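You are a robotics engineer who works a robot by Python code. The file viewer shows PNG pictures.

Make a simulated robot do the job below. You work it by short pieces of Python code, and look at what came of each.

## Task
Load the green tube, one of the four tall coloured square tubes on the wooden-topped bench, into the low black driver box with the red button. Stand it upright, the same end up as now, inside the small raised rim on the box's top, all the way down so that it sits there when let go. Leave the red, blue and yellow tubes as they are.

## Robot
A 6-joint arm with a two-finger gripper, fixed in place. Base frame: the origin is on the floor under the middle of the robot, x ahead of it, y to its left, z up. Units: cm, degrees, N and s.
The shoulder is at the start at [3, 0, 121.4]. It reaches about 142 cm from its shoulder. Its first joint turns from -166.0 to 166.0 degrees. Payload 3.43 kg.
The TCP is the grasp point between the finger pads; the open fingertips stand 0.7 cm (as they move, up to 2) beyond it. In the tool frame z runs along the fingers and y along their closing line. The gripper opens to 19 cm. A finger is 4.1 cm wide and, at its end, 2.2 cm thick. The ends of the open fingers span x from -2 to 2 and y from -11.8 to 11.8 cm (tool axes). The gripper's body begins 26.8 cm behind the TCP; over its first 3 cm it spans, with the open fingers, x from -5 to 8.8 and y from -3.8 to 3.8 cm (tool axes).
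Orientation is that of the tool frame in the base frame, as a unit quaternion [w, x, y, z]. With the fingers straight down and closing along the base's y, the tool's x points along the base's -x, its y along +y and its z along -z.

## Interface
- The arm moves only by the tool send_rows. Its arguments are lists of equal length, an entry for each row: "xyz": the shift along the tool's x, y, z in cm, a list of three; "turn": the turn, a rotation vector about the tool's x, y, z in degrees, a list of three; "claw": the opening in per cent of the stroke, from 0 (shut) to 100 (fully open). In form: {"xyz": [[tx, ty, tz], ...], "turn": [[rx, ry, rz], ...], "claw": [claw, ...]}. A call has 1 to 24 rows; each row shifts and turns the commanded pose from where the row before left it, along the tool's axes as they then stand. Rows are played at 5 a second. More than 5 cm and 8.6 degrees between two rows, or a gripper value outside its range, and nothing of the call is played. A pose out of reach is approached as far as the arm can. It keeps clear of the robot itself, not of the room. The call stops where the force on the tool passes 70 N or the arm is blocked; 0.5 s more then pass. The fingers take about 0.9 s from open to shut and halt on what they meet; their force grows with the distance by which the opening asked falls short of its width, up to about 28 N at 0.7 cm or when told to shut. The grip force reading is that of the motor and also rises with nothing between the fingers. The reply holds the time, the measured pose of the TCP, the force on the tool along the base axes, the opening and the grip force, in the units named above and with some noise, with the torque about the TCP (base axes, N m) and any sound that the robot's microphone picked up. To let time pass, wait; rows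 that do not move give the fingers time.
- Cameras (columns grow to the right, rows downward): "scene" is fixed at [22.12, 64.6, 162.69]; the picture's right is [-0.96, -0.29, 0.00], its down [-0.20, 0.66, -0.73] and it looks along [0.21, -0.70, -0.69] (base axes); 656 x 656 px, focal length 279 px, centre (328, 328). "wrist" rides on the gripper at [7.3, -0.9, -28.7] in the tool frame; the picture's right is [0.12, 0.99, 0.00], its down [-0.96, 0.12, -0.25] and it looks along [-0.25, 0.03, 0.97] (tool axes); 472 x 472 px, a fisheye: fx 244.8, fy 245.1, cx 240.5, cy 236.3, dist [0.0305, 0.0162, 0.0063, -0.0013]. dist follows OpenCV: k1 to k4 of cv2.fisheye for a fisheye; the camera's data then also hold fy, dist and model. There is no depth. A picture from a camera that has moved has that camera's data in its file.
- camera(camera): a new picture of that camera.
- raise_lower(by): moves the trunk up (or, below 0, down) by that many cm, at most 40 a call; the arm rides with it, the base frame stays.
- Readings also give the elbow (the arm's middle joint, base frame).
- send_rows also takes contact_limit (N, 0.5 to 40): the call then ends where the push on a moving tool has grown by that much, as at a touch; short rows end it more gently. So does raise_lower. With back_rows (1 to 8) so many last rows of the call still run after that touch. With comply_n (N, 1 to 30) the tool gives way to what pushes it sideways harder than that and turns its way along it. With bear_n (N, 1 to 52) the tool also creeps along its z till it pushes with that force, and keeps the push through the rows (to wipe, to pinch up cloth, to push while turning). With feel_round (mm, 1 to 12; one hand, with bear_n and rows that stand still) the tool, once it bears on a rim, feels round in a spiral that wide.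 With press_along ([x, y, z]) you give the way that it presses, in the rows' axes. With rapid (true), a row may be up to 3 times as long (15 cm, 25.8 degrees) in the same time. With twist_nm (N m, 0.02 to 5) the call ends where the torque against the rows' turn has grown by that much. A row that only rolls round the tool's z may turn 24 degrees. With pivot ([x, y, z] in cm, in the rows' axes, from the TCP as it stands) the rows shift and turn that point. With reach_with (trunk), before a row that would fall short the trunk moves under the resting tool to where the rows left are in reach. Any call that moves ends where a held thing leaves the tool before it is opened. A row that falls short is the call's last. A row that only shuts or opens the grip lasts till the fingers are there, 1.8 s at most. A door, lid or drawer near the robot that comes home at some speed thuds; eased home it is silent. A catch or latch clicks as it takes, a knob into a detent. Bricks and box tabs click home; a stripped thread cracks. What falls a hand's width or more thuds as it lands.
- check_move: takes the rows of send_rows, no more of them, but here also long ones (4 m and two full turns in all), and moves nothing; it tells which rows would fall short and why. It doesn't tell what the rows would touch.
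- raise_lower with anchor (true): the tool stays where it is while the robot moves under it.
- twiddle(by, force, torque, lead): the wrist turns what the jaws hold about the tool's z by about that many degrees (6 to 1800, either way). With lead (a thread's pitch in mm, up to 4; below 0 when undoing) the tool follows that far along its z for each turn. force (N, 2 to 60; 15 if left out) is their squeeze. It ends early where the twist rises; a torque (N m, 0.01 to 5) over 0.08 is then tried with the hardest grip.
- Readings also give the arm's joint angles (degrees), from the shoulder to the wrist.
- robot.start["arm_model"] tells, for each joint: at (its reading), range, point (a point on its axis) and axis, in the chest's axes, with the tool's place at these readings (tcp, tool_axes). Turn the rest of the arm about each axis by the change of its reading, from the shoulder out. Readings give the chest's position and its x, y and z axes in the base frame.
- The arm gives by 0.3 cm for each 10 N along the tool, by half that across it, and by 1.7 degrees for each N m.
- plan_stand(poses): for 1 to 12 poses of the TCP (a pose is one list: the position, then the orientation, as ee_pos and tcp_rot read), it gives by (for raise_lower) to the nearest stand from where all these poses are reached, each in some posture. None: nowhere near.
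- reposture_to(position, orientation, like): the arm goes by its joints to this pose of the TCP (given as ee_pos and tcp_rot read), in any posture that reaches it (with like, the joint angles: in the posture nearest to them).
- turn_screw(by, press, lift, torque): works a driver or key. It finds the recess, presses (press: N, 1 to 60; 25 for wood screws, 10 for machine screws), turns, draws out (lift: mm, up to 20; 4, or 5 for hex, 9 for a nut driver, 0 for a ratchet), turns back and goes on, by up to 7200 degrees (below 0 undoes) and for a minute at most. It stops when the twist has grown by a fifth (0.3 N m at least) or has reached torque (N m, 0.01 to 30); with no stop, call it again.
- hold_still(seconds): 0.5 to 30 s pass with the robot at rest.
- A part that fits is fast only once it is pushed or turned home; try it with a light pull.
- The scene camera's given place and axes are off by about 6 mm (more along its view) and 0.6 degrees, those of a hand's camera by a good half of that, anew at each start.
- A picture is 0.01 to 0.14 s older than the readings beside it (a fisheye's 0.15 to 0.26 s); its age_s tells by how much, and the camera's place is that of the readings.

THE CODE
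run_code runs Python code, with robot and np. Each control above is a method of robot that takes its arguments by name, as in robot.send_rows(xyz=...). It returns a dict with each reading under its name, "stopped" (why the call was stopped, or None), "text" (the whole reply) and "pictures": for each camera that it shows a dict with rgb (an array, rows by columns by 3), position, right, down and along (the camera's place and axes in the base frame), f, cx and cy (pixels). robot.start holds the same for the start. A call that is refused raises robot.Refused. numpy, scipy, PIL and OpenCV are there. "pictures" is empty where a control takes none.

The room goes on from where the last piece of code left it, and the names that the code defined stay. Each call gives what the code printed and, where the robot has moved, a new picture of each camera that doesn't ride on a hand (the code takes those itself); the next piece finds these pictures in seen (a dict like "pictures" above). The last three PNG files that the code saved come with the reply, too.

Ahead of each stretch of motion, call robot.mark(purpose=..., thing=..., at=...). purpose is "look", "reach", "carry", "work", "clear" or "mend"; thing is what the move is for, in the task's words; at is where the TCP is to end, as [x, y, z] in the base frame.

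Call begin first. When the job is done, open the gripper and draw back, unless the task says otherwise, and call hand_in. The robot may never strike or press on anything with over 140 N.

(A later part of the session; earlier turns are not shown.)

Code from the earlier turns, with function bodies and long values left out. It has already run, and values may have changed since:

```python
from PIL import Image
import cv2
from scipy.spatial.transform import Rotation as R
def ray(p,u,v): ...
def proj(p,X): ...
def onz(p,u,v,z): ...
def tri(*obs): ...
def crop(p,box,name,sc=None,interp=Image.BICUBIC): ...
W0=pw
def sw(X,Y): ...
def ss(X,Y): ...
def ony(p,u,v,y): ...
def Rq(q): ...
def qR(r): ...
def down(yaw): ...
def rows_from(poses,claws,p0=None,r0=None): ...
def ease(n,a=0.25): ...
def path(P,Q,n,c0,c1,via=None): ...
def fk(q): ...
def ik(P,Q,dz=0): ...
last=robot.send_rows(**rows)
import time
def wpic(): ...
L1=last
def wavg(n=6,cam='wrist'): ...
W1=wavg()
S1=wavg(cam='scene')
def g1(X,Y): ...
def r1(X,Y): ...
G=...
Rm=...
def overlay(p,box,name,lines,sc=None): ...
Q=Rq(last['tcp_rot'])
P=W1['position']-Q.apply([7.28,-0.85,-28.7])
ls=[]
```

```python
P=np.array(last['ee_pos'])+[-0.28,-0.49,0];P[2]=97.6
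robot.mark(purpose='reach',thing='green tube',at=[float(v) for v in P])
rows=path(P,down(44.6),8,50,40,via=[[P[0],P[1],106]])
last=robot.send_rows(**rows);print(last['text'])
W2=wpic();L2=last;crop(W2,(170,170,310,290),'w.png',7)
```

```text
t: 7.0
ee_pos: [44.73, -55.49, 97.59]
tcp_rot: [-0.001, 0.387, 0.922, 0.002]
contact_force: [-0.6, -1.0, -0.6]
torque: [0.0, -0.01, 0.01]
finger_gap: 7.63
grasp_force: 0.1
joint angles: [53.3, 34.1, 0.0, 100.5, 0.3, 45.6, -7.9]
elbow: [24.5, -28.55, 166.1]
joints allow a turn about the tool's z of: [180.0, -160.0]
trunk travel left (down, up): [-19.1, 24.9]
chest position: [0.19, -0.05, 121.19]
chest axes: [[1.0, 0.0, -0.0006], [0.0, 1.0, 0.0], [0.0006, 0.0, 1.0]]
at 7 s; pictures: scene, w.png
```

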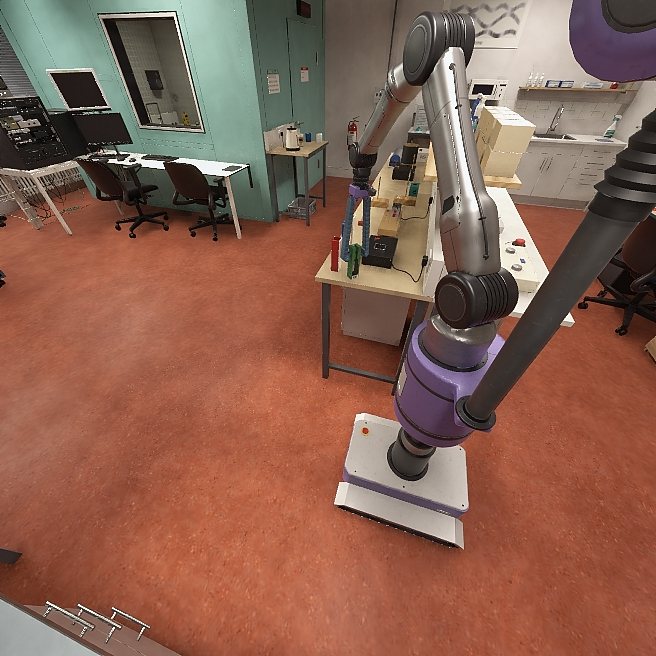

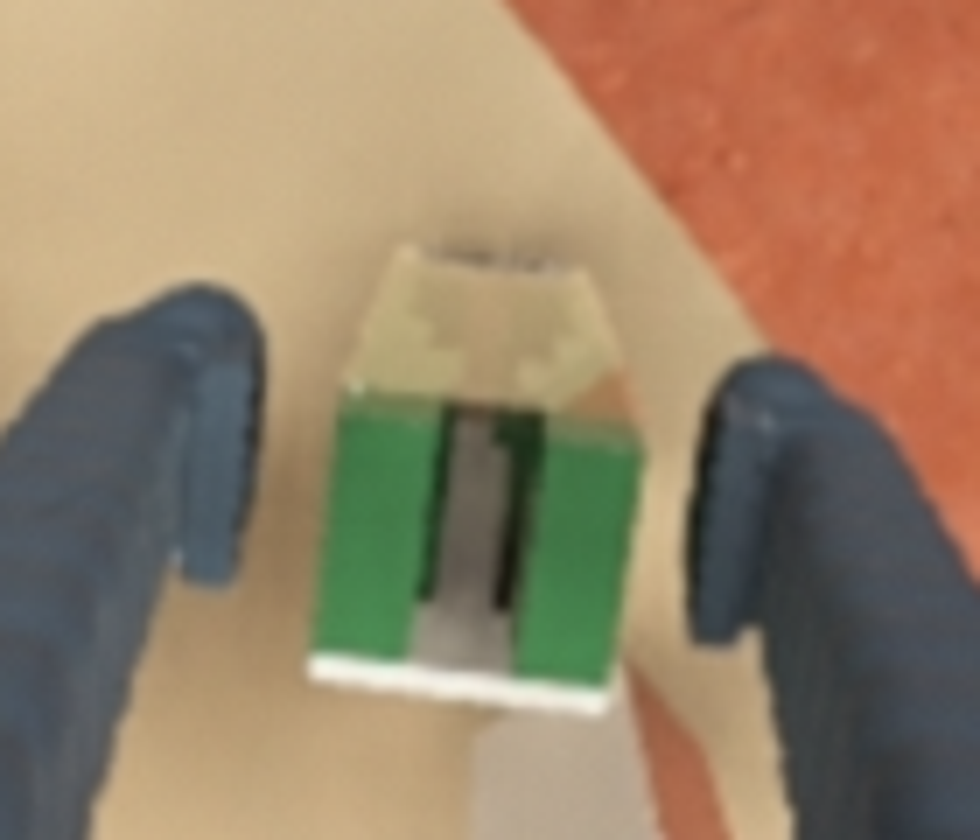

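```python
W2=wavg()
def g2(X,Y): return (W2,170+X/7-.5,170+Y/7-.5)
G2={'front':g2(648,425),'back':g2(607,716),'front2':g2(342,388),'back2':g2(306,680)}
for k in G2: print(k,tri(G2[k],G[k][0],G[k][1]),onz(*G2[k],102))
z3=[[0,0,0]]
last=robot.send_rows(xyz=z3*5,turn=z3*5,claw=[31,25,16,0,0]);print(last['text'])
time.sleep(.4);W3=wavg();L3=last;crop(W3,(170,170,310,290),'w.png',7);crop(W3,(0,0,472,472),'w2.png',2)
```

```text
pos [array([ 38.86, -50.93, 126.19]), array([ 38.86, -50.93, 126.19]), array([ 38.86, -50.93, 126.19])]
front (array([ 44.57 , -52.506, 102.14 ]), [array([ 0.7, -0. ]), array([-0.5, -0.3]), array([-0.1,  0.2])]) [ 44.561 -52.572 102.   ]
back (array([ 47.799, -55.765, 102.066]), [array([0.4, 0.1]), array([-0.4, -0.7]), array([-0.3,  0.3])]) [ 47.781 -55.808 102.   ]
front2 (array([ 41.402, -55.712, 101.88 ]), [array([0.1, 0.2]), array([-0.1, -0.2]), array([-0. ,  0.1])]) [ 41.365 -55.686 102.   ]
back2 (array([ 44.484, -59.01 , 102.1  ]), [array([-0. ,  0.5]), array([-0.1, -0.5]), array([-0.1,  0.1])]) [ 44.467 -59.01  102.   ]
t: 8.6
ee_pos: [44.64, -55.65, 97.5]
tcp_rot: [0.0, 0.387, 0.922, 0.0]
contact_force: [-0.5, 0.8, -0.8]
mean force: [-0.2, -0.21, -0.17]
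torque: [0.0, -0.03, 0.03]
finger_gap: 4.62
grasp_force: 28.1
joint angles: [53.2, 34.0, 0.0, 100.6, 0.0, 45.4, -7.7]
elbow: [24.38, -28.57, 165.87]
joints allow a turn about the tool's z of: [180.0, -160.0]
trunk travel left (down, up): [-19.1, 24.9]
chest position: [0.19, -0.05, 121.19]
chest axes: [[1.0, 0.0, -0.0006], [0.0, 1.0, 0.0001], [0.0006, -0.0001, 1.0]]
pos [array([ 38.91, -50.97, 126.19]), array([ 38.91, -50.97, 126.19]), array([ 38.91, -50.97, 126.19])]
at 9 s; pictures: scene, w.png, w2.png
```

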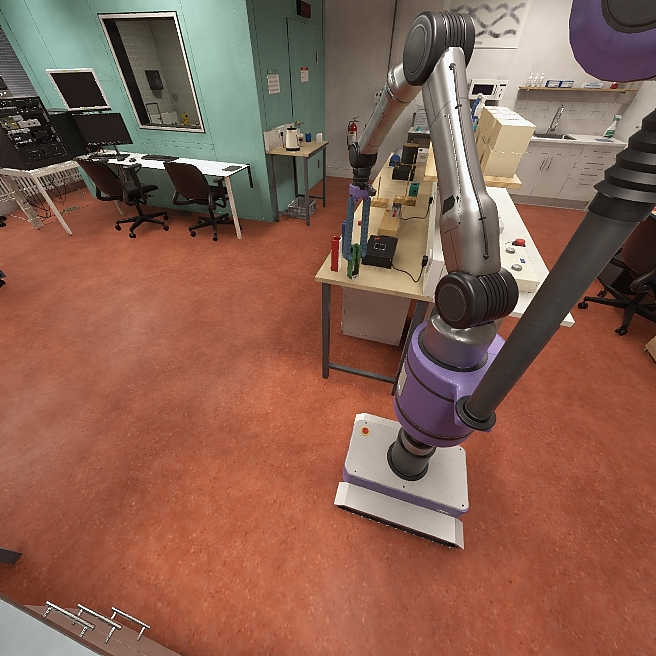

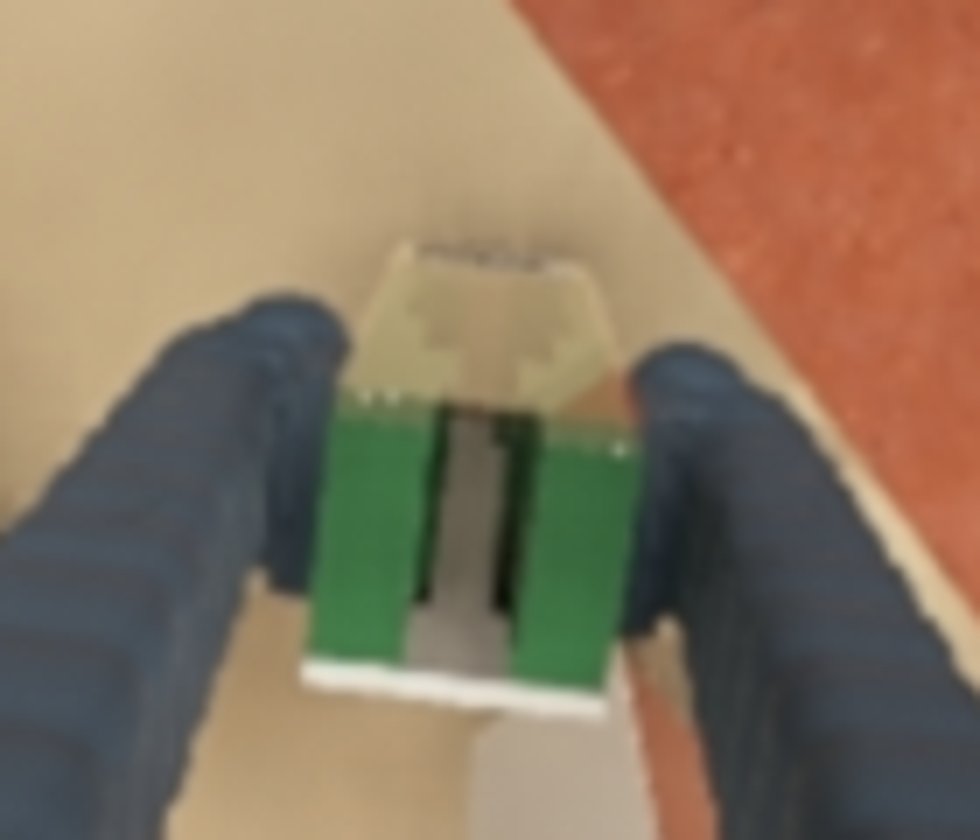

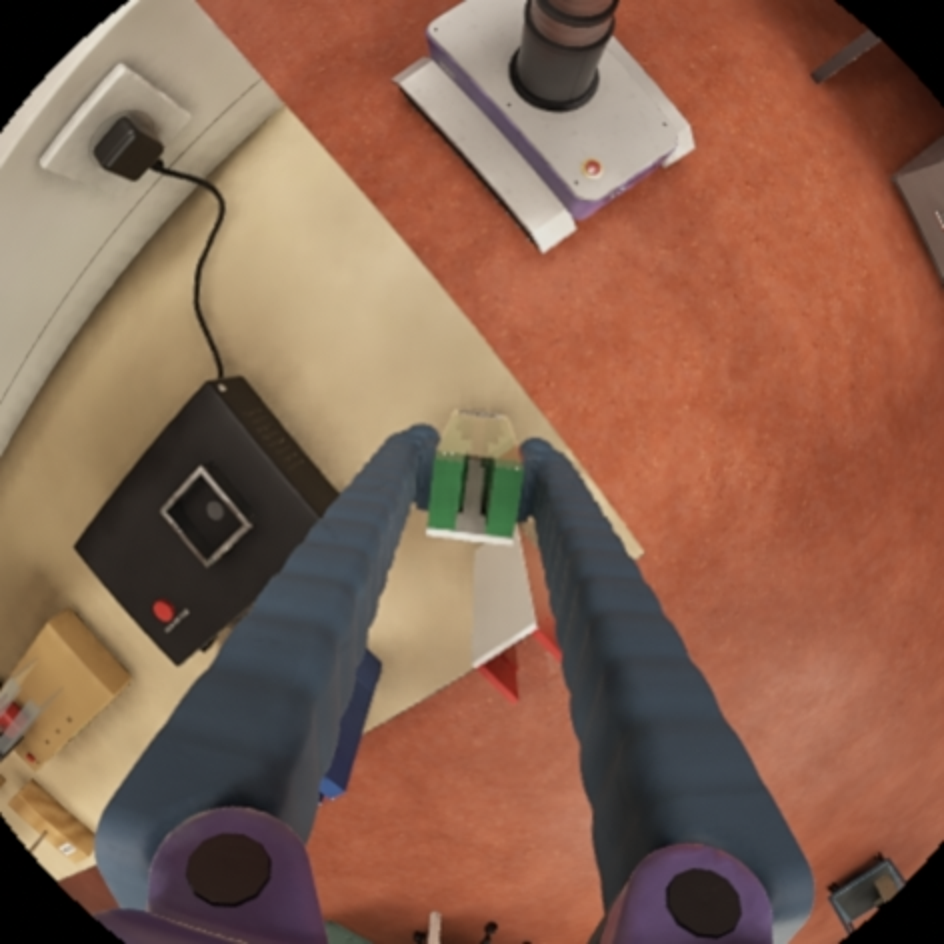

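```python
from scipy.ndimage import map_coordinates
from scipy.optimize import minimize
def sq(c,z,yaw,w,w2=None):
    w2=w2 or w
    a=np.radians(yaw);e1=np.array([np.cos(a),np.sin(a),0]);e2=np.array([-np.sin(a),np.cos(a),0]);c=np.array([c[0],c[1],z])
    return np.array([c+e1*i*w/2+e2*j*w2/2 for i,j in[(1,1),(-1,1),(-1,-1),(1,-1)]])
def samp(C,n=25):
    t=np.linspace(.05,.95,n)[:,None];return np.vstack([C[i]*(1-t)+C[(i+1)%4]*t for i in range(4)])
def score(x,views):
    pts=samp(sq(x[:2],x[2],x[3],x[4],x[5]));s=0
    for V in views:
        uv=proj(V,pts);s+=map_coordinates(V['g'],[uv[:,1],uv[:,0]],order=3,prefilter=False).mean()
    return -s
for V in(W1,W2,W3): V['g']=V['rgb'].astype(float).mean(2)
for k,(u,v) in zip('abcd',[(201,467),(249,525),(208,565),(163,513)]): print(tri(Rm[k][0],(W3,u/2-.5,v/2-.5)))
C=np.array([tri(Rm[k][0],(W3,u/2-.5,v/2-.5))[0] for k,(u,v) in zip('abcd',[(201,467),(249,525),(208,565),(163,513)])]).mean(0)
r=minimize(score,[*C,0,5.8,5.8],args=([W1,W3],),method='Powell');print(r.x,r.fun);x=rimfit=r.x
overlay(W3,(30,180,190,340),'w.png',[(sq(x[:2],x[2],x[3],x[4],x[5]),(255,0,0))])
print('box corners',tri((W1,149/2-.5,518/2-.5),(W3,75/2-.5,547/2-.5)),tri(r1(515,440),(W3,215/2-.5,511/2-.5)))
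```

```text
(array([ 32.089, -71.502,  95.163]), [array([-0.2, -0.4]), array([0.3, 0.5])])
(array([ 37.587, -71.674,  94.931]), [array([-0.2, -0.2]), array([0.3, 0.3])])
(array([ 37.565, -76.855,  95.305]), [array([-0., -0.]), array([0.1, 0. ])])
(array([ 32.249, -76.656,  95.606]), [array([0.1, 0.1]), array([-0.1, -0.2])])
[ 34.88  -73.944  95.615  -0.427   5.369   5.332] -214.97757590391262
box corners (array([ 27.309, -90.192,  93.126]), [array([-0.,  0.]), array([ 0., -0.])]) (array([ 34.91 , -73.856,  93.997]), [array([-0.1, -0.1]), array([0.1, 0.1])])
at 9 s; pictures: w.png
```

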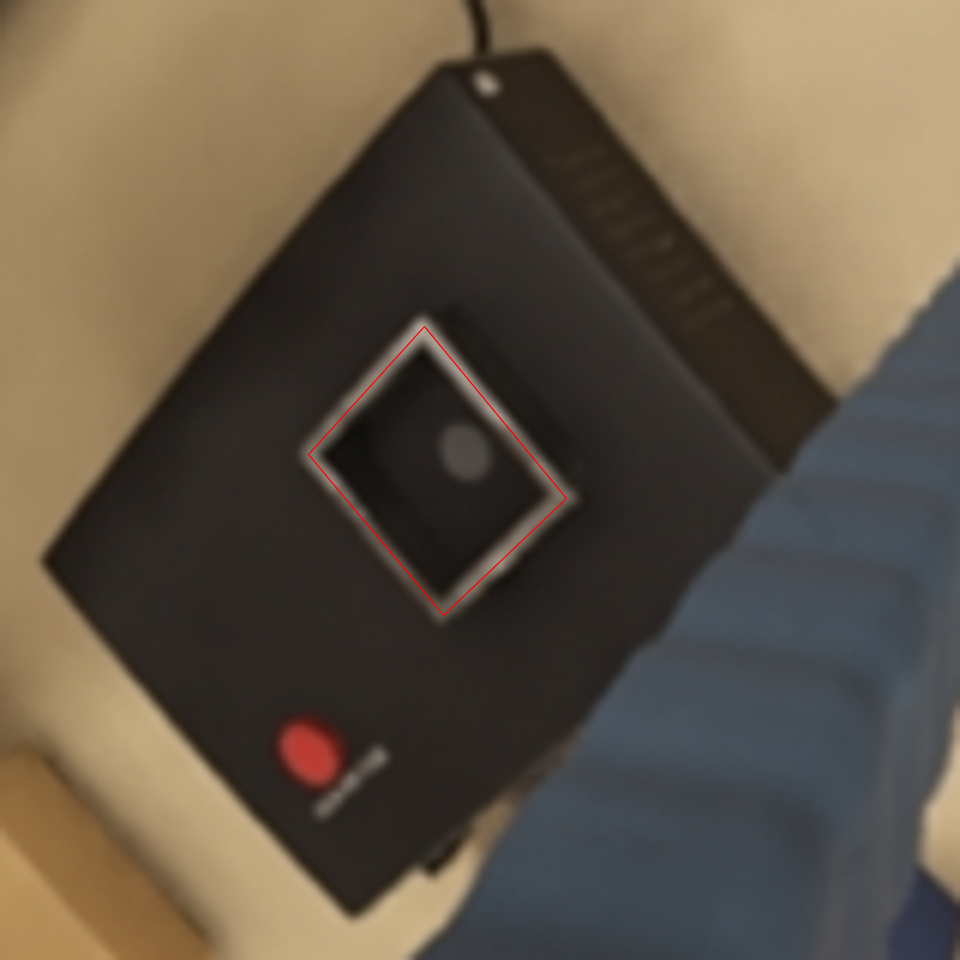

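```python
P0=np.array(last['ee_pos'])
robot.mark(purpose='carry',thing='green tube',at=[34.8,-75,105])
rows=path([34.8,-75.0,111.3],down(-0.4),16,0,0,via=[[P0[0],P0[1],111],[43,-59,115.5]])
print(np.linalg.norm(rows['xyz'],axis=1).max())
last=robot.send_rows(**rows);print(last['text'])
time.sleep(.4);W4=wavg();L4=last;crop(W4,(190,170,290,270),'w.png',10);crop(W4,(0,0,472,472),'w2.png',2)
S4=wavg(cam='scene');crop(S4,(345,195,415,275),'a.png',12)
```

```text
2.557603432533768
t: 11.0
ee_pos: [40.13, -64.49, 112.61]
tcp_rot: [0.0, 0.604, 0.797, 0.003]
contact_force: [-0.4, 0.3, 0.6]
torque: [-0.05, 0.01, 0.02]
finger_gap: 0.01
grasp_force: 25.9
joint angles: [60.3, 31.1, 0.0, 83.2, 0.3, 65.7, 13.9]
elbow: [19.62, -28.95, 168.16]
joints allow a turn about the tool's z of: [150.0, -180.0]
trunk travel left (down, up): [-19.1, 24.9]
chest position: [0.18, -0.02, 121.19]
chest axes: [[1.0, 0.0, -0.0006], [0.0, 1.0, -0.0001], [0.0006, 0.0001, 1.0]]
heard: thud
stopped in row 10: the held thing left the tool; the commanded pose is now the measured one
pos [array([ 37.05, -57.68, 141.3 ]), array([ 37.05, -57.68, 141.3 ]), array([ 37.05, -57.68, 141.3 ])]
pos [array([ 22.12,  64.6 , 162.69]), array([ 22.12,  64.6 , 162.69]), array([ 22.12,  64.6 , 162.69])]
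at 11 s; pictures: scene, w.png, w2.png, a.png
```

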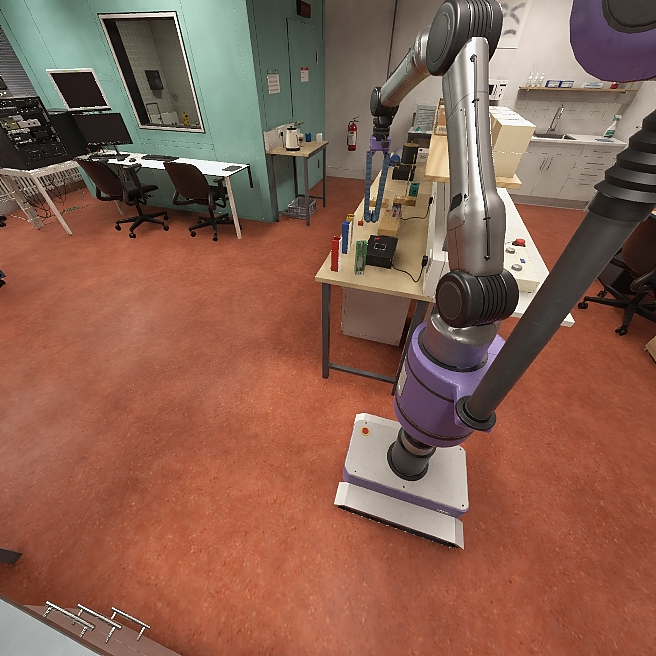

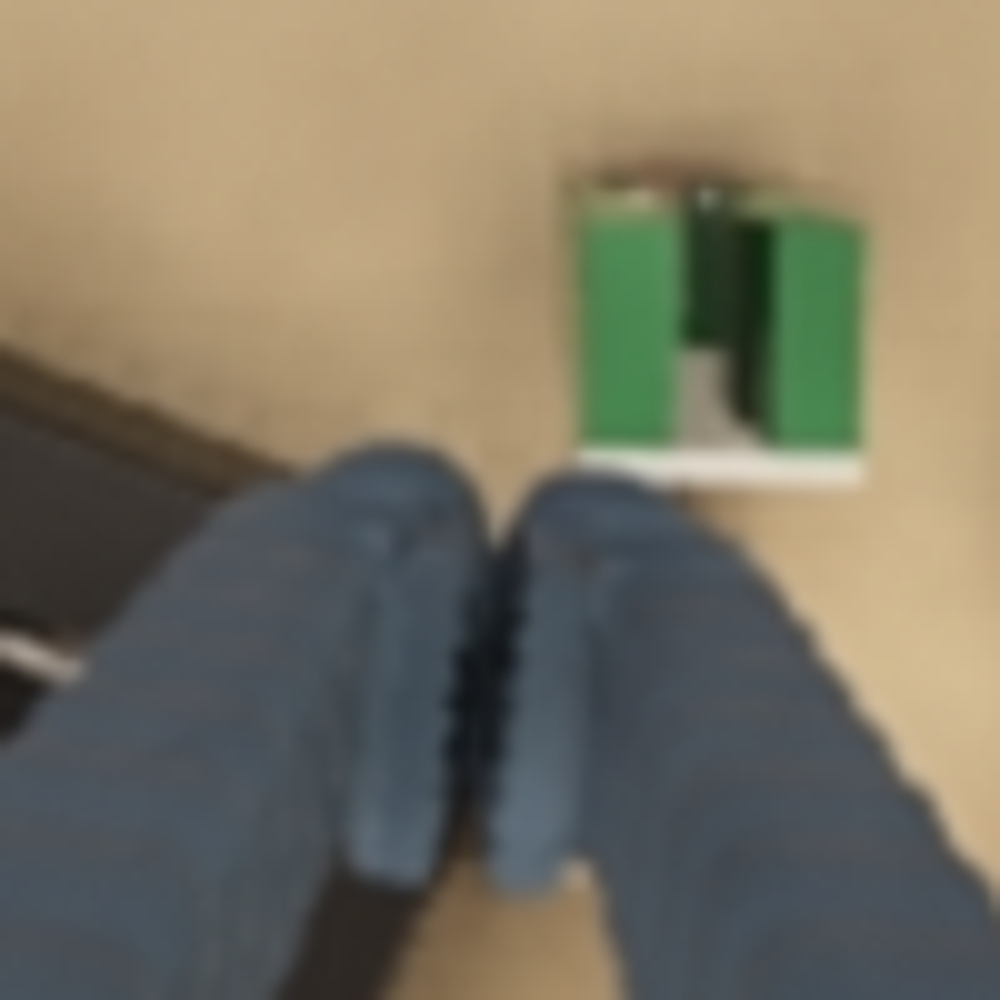

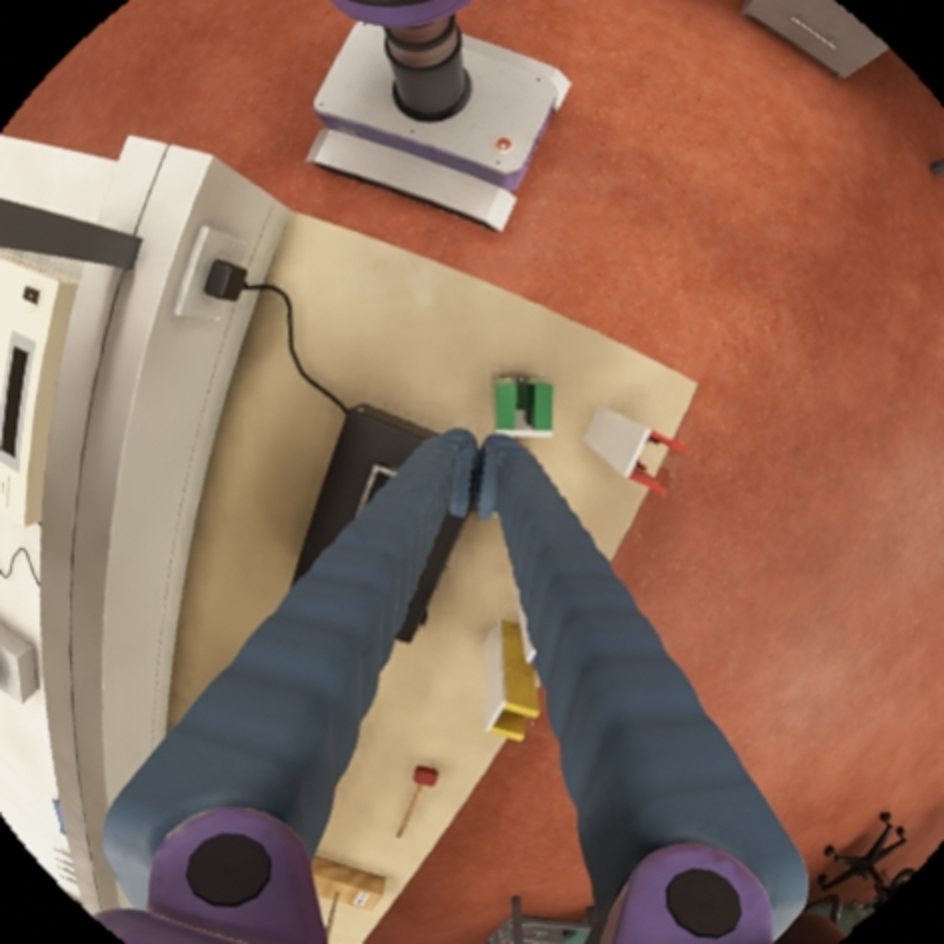

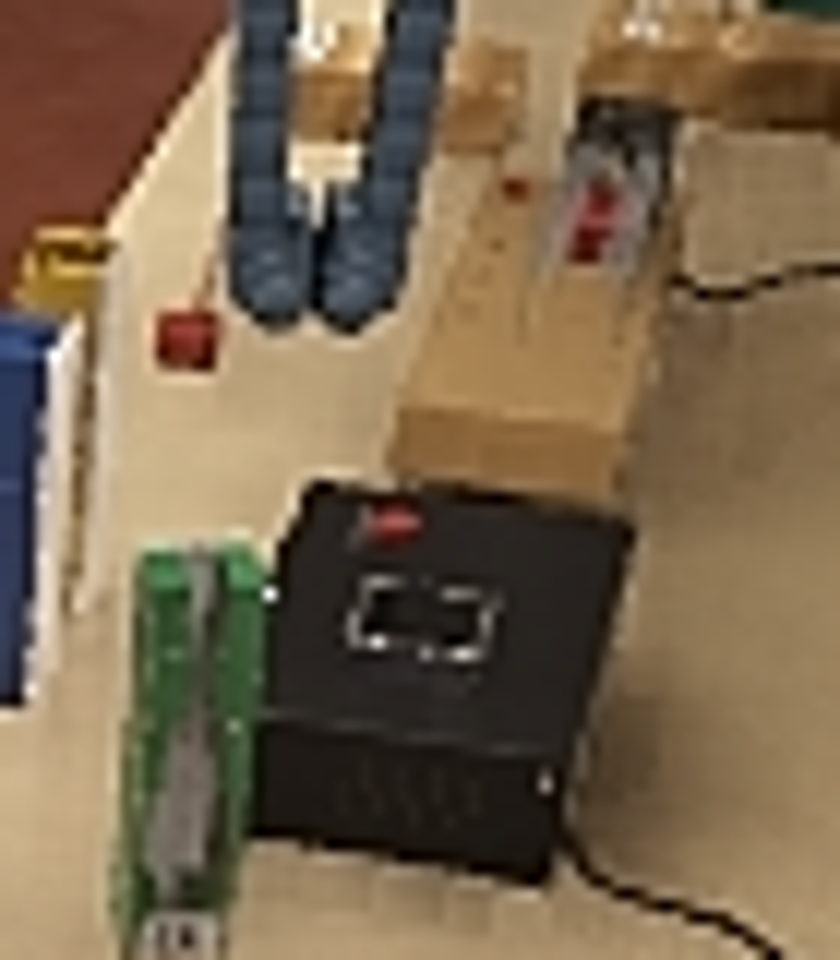

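```python
def g4(X,Y): return (W4,190+X/10-.5,170+Y/10-.5)
C4=np.array([onz(*g4(*c),102.05) for c in[(868,200),(866,486),(578,478),(580,192)]]);print(C4,C4.mean(0))
for i in range(4):
    d=C4[(i+1)%4]-C4[i];print(np.linalg.norm(d),np.degrees(np.arctan2(d[1],d[0]))%90)
crop(W4,(160,190,240,270),'w.png',12)
a=np.hstack([S1['rgb'][205:290,320:405],S4['rgb'][205:290,320:405]])
Image.fromarray(a).resize((170*8,85*8),Image.BICUBIC).save('a.png')
def g3(X,Y): return (W3,170+X/7-.5,170+Y/7-.5)
C3=np.array([onz(*g3(*c),102.05) for c in[(644,428),(603,720),(301,685),(337,391)]]);print(C3,C3.mean(0))
def camR(V): return np.stack([V['right'],V['down'],V['along']],1)
for V,L in[(W0,robot.start),(W1,L1),(W2,L2),(W3,L3),(W4,L4)]:
    Q=Rq(L['tcp_rot']);print(Q.inv().apply(V['position']-L['ee_pos']),(Q.inv()*R.from_matrix(camR(V))).as_rotvec(degrees=True))
```

```text
[[ 43.32  -57.474 102.05 ]
 [ 45.188 -61.756 102.05 ]
 [ 40.782 -63.461 102.05 ]
 [ 39.013 -59.174 102.05 ]] [ 42.076 -60.466 102.05 ]
4.671647009002139 23.56382110210093
4.724429366610798 21.151977252004684
4.637448656828339 22.42922747059569
4.631311897988559 21.53811871084192
[[ 44.603 -52.798 102.05 ]
 [ 47.834 -56.05  102.05 ]
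 [ 44.523 -59.275 102.05 ]
 [ 41.399 -55.917 102.05 ]] [ 44.59 -56.01 102.05]
[  7.277  -0.71  -28.706] [-11.64  -10.502  82.727]
[  7.386  -0.602 -28.554] [-11.676 -10.312  82.676]
[  7.463  -0.912 -28.578] [-11.755 -10.392  82.653]
[  7.354  -0.812 -28.69 ] [-11.742 -10.405  82.725]
[  7.493  -0.987 -28.668] [-11.691 -10.534  82.642]
at 11 s; pictures: w.png, a.png
```

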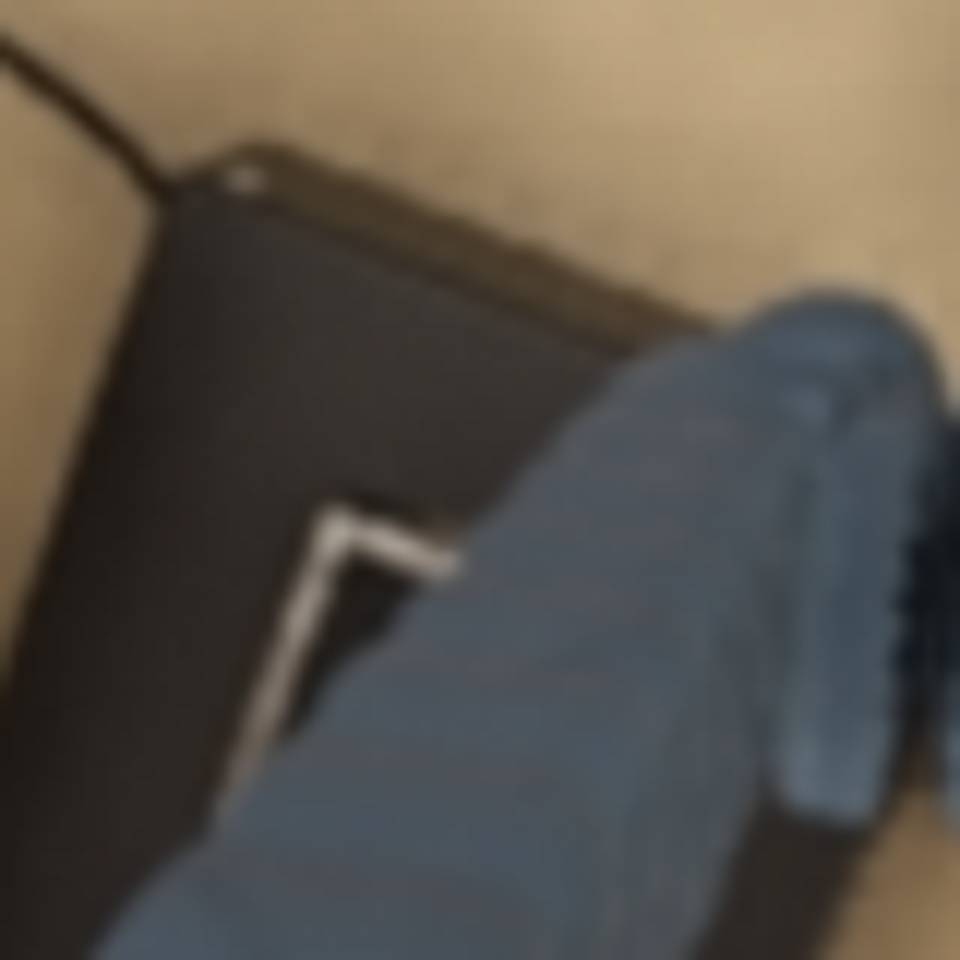

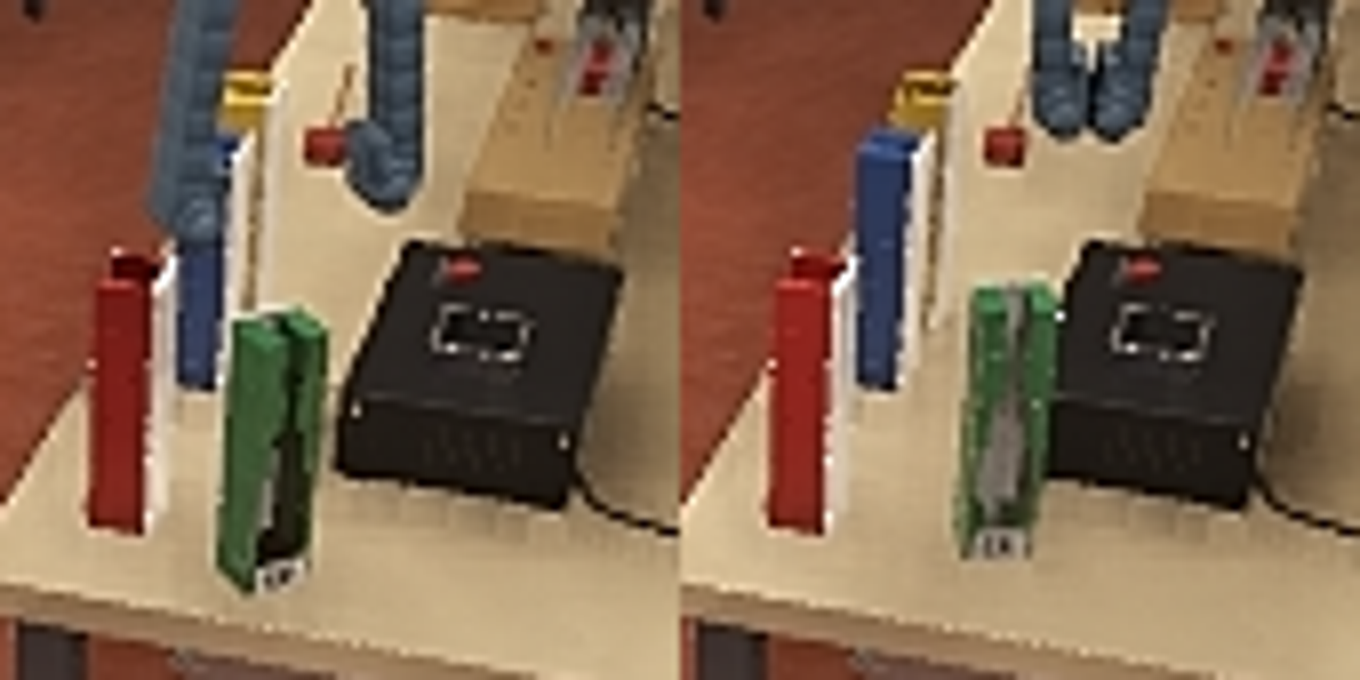

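```python
W4b=wavg()
df=np.abs(W4b['rgb'].astype(int)-W4['rgb'])[180:225,240:285];print('diff',df.mean(),df.max())
print('rim a',tri(Rm['a'][0],(W3,201/2-.5,467/2-.5),(W4,160+338/12-.5,190+527/12-.5)))
if df.mean()<4:
    Q=down(22.1);P=np.array([42.076,-60.466,94.3])+Q.apply([0.1,0.15,0])
    robot.mark(purpose='mend',thing='green tube',at=[float(v) for v in P])
    rows=path(P,Q,14,0,42,via=[[P[0],P[1],112],[P[0],P[1],108]])
    rows['claw']=[15,30,42]+[42]*11
    pp=np.array(last['ee_pos']);rr=Rq(last['tcp_rot'])
    last=robot.send_rows(**rows);print(last['text'])
    time.sleep(.4);W5=wavg();L5=last;crop(W5,(170,170,310,310),'w.png',7)
```

```text
pos [array([ 37.05, -57.68, 141.3 ]), array([ 37.05, -57.68, 141.3 ]), array([ 37.05, -57.68, 141.3 ])]
diff 2.0024691358024693 5
rim a (array([ 31.814, -72.195,  93.983]), [array([-0.8, -0.3]), array([0.6, 0.1]), array([0.4, 0. ])])
t: 14.3
ee_pos: [42.22, -60.32, 94.18]
tcp_rot: [0.0, 0.561, 0.828, -0.002]
contact_force: [0.0, 0.0, 0.3]
torque: [-0.01, 0.01, 0.04]
finger_gap: 7.96
grasp_force: 0.0
joint angles: [57.0, 37.9, 0.0, 97.9, -0.1, 44.2, 11.3]
elbow: [24.12, -32.21, 163.39]
joints allow a turn about the tool's z of: [160.0, -180.0]
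trunk travel left (down, up): [-19.1, 24.9]
chest position: [0.18, -0.05, 121.19]
chest axes: [[1.0, 0.0, -0.0006], [0.0, 1.0, 0.0], [0.0006, 0.0, 1.0]]
pos [array([ 38.66, -53.71, 122.92]), array([ 38.66, -53.71, 122.92]), array([ 38.66, -53.71, 122.92])]
at 14 s; pictures: scene, w.png
```

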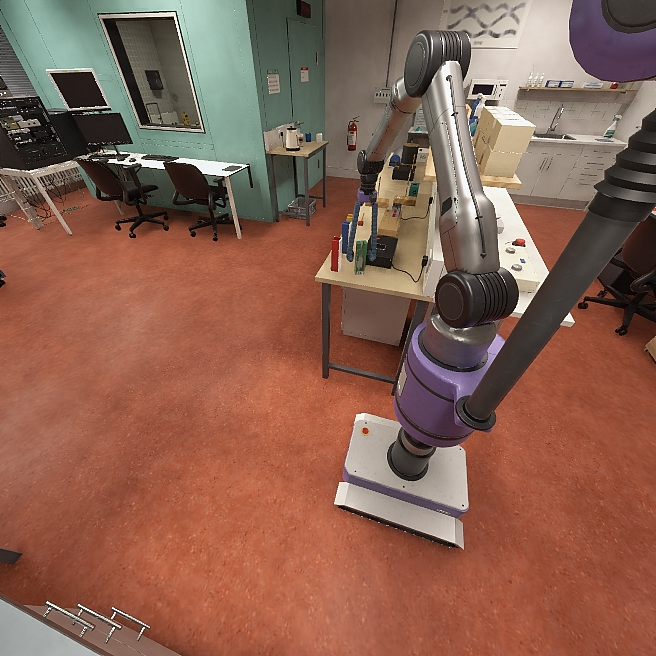

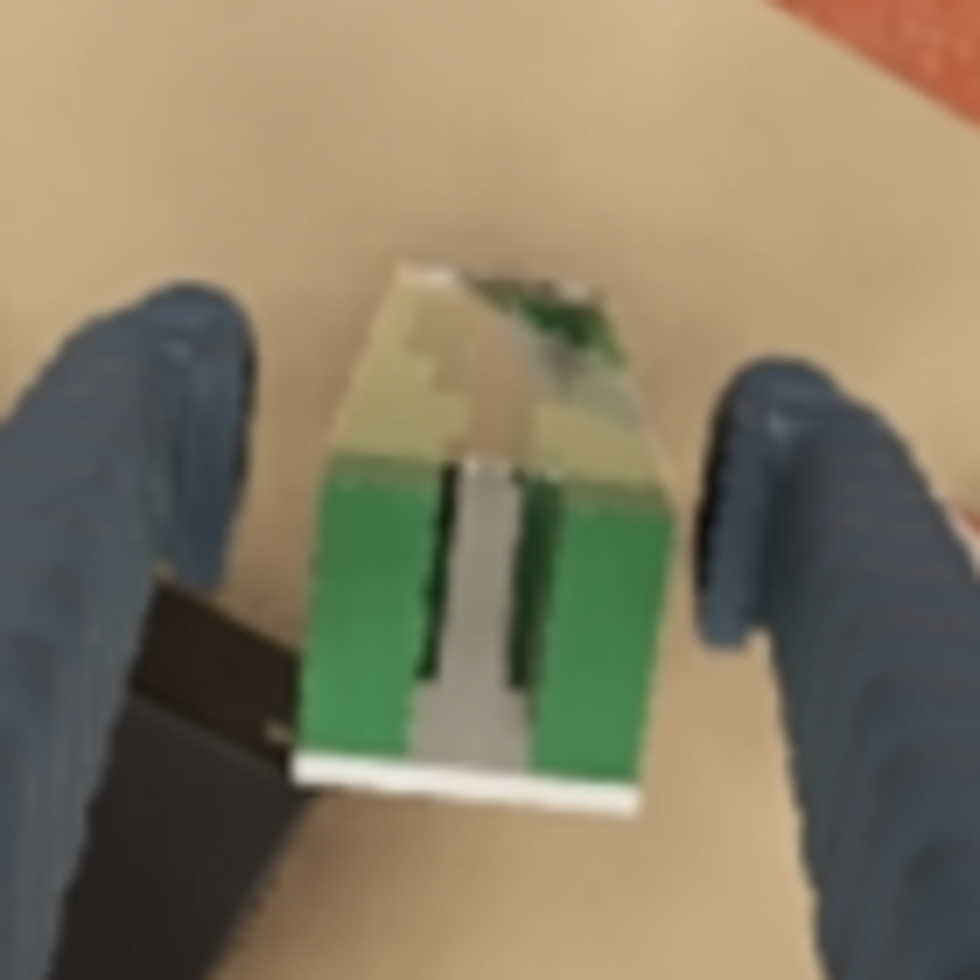

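```python
last=robot.send_rows(xyz=[[0,0.28,0]]+z3*5,turn=z3*6,claw=[32,25,16,0,0,0]);print(last['text'])
time.sleep(.3);W6=wavg(3);L6=last
P=np.array(last['ee_pos'])
robot.mark(purpose='carry',thing='green tube',at=[34.8,-75,101])
last=robot.send_rows(xyz=[[0,0,-.4],[0,0,-.7],[0,0,-.4]]+z3*5,turn=z3*8,claw=[0]*8);print(last['text'])
W7=wavg(3);L7=last
a=np.hstack([W6['rgb'][190:300,190:290],W7['rgb'][190:300,190:290]])
Image.fromarray(a).resize((200*7,110*7),Image.BICUBIC).save('w.png')
```

```text
t: 16.2
ee_pos: [42.44, -60.21, 94.27]
tcp_rot: [0.0, 0.559, 0.829, 0.0]
contact_force: [-1.3, 1.1, 1.0]
mean force: [-0.64, 0.55, 0.32]
torque: [-0.02, 0.01, 0.02]
finger_gap: 4.62
grasp_force: 27.8
joint angles: [56.7, 38.0, 0.0, 97.6, -0.2, 44.4, 11.3]
elbow: [24.42, -32.14, 163.88]
joints allow a turn about the tool's z of: [160.0, -180.0]
trunk travel left (down, up): [-19.1, 24.9]
chest position: [0.17, -0.05, 121.19]
chest axes: [[1.0, 0.0, -0.0005], [0.0, 1.0, 0.0001], [0.0005, -0.0001, 1.0]]
pos [array([ 38.96, -53.72, 122.93]), array([ 38.96, -53.72, 122.93])]
t: 17.9
ee_pos: [42.4, -60.13, 95.8]
tcp_rot: [-0.001, 0.559, 0.829, -0.001]
contact_force: [0.1, 0.3, -2.9]
mean force: [-0.07, -0.11, -3.2]
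torque: [0.0, -0.02, -0.01]
finger_gap: 4.62
grasp_force: 27.4
joint angles: [56.7, 37.0, 0.0, 97.2, -0.2, 45.9, 11.3]
elbow: [23.76, -31.59, 164.4]
joints allow a turn about the tool's z of: [160.0, -180.0]
trunk travel left (down, up): [-19.1, 24.9]
chest position: [0.19, -0.06, 121.19]
chest axes: [[1.0, 0.0, -0.0007], [0.0, 1.0, 0.0002], [0.0007, -0.0002, 1.0]]
pos [array([ 38.93, -53.64, 124.4 ]), array([ 38.93, -53.64, 124.4 ])]
at 18 s; pictures: scene, w.png
```

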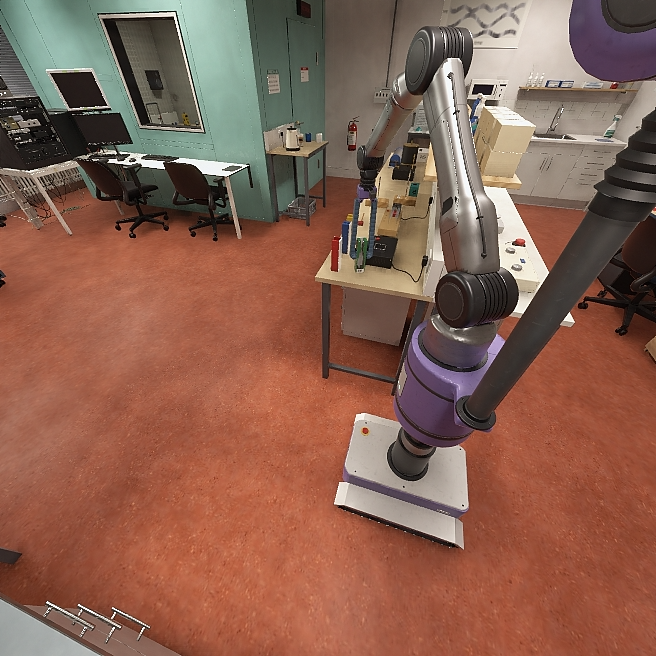

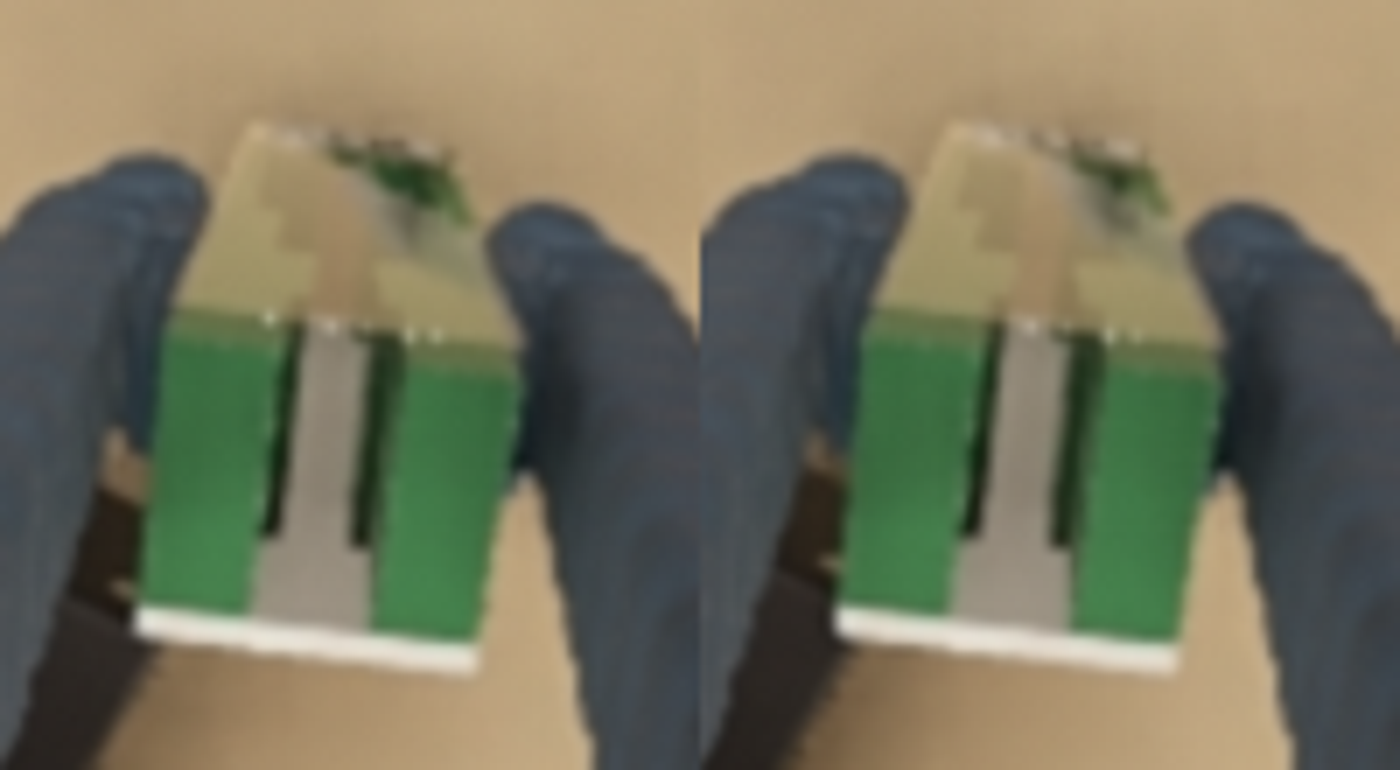

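```python
P0=np.array(last['ee_pos'])
robot.mark(purpose='carry',thing='green tube',at=[34.95,-74.8,101])
rows=path([34.95,-74.8,106.3],down(-0.4),22,0,0,via=[[P0[0],P0[1],107],[41.5,-61,110]])
p_=P0.copy();r_=Rq(last['tcp_rot']);tr=[]
for d,t in zip(rows['xyz'],rows['turn']):
    p_=p_+r_.apply(d);r_=r_*R.from_rotvec(t,degrees=True);tr.append(p_)
tr=np.array(tr);print(tr[::2]);assert tr[tr[:,1]<-62][:,2].min()>104
last=robot.send_rows(**rows);print(last['text'])
time.sleep(.4);W8=wavg();L8=last;crop(W8,(190,170,290,270),'w.png',10);crop(W8,(0,0,472,472),'w2.png',2)
S8=wavg(cam='scene');crop(S8,(345,195,415,275),'a.png',12)
```

```text
[[ 42.4   -60.13   96.081]
 [ 42.392 -60.138  97.444]
 [ 42.34  -60.206  99.876]
 [ 42.146 -60.5   102.794]
 [ 41.624 -61.391 105.529]
 [ 40.549 -63.391 107.318]
 [ 39.238 -65.964 107.799]
 [ 37.937 -68.593 107.63 ]
 [ 36.668 -71.207 107.172]
 [ 35.638 -73.354 106.675]
 [ 35.067 -74.553 106.366]]
t: 22.8
ee_pos: [34.86, -74.86, 106.34]
tcp_rot: [0.003, 0.708, 0.707, -0.002]
contact_force: [-1.0, -0.3, -3.0]
torque: [0.0, 0.01, 0.01]
finger_gap: 4.62
grasp_force: 28.2
joint angles: [66.9, 40.1, 0.0, 74.9, -0.1, 64.6, 23.3]
elbow: [18.57, -37.02, 162.56]
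joints allow a turn about the tool's z of: [150.0, -190.0]
trunk travel left (down, up): [-19.1, 24.9]
chest position: [0.17, -0.06, 121.19]
chest axes: [[1.0, 0.0, -0.0005], [0.0, 1.0, 0.0002], [0.0005, -0.0002, 1.0]]
pos [array([ 34.  , -67.25, 134.71]), array([ 34.  , -67.25, 134.71]), array([ 34.  , -67.25, 134.71])]
pos [array([ 22.12,  64.6 , 162.69]), array([ 22.12,  64.6 , 162.69]), array([ 22.12,  64.6 , 162.69])]
at 23 s; pictures: scene, w.png, w2.png, a.png
```

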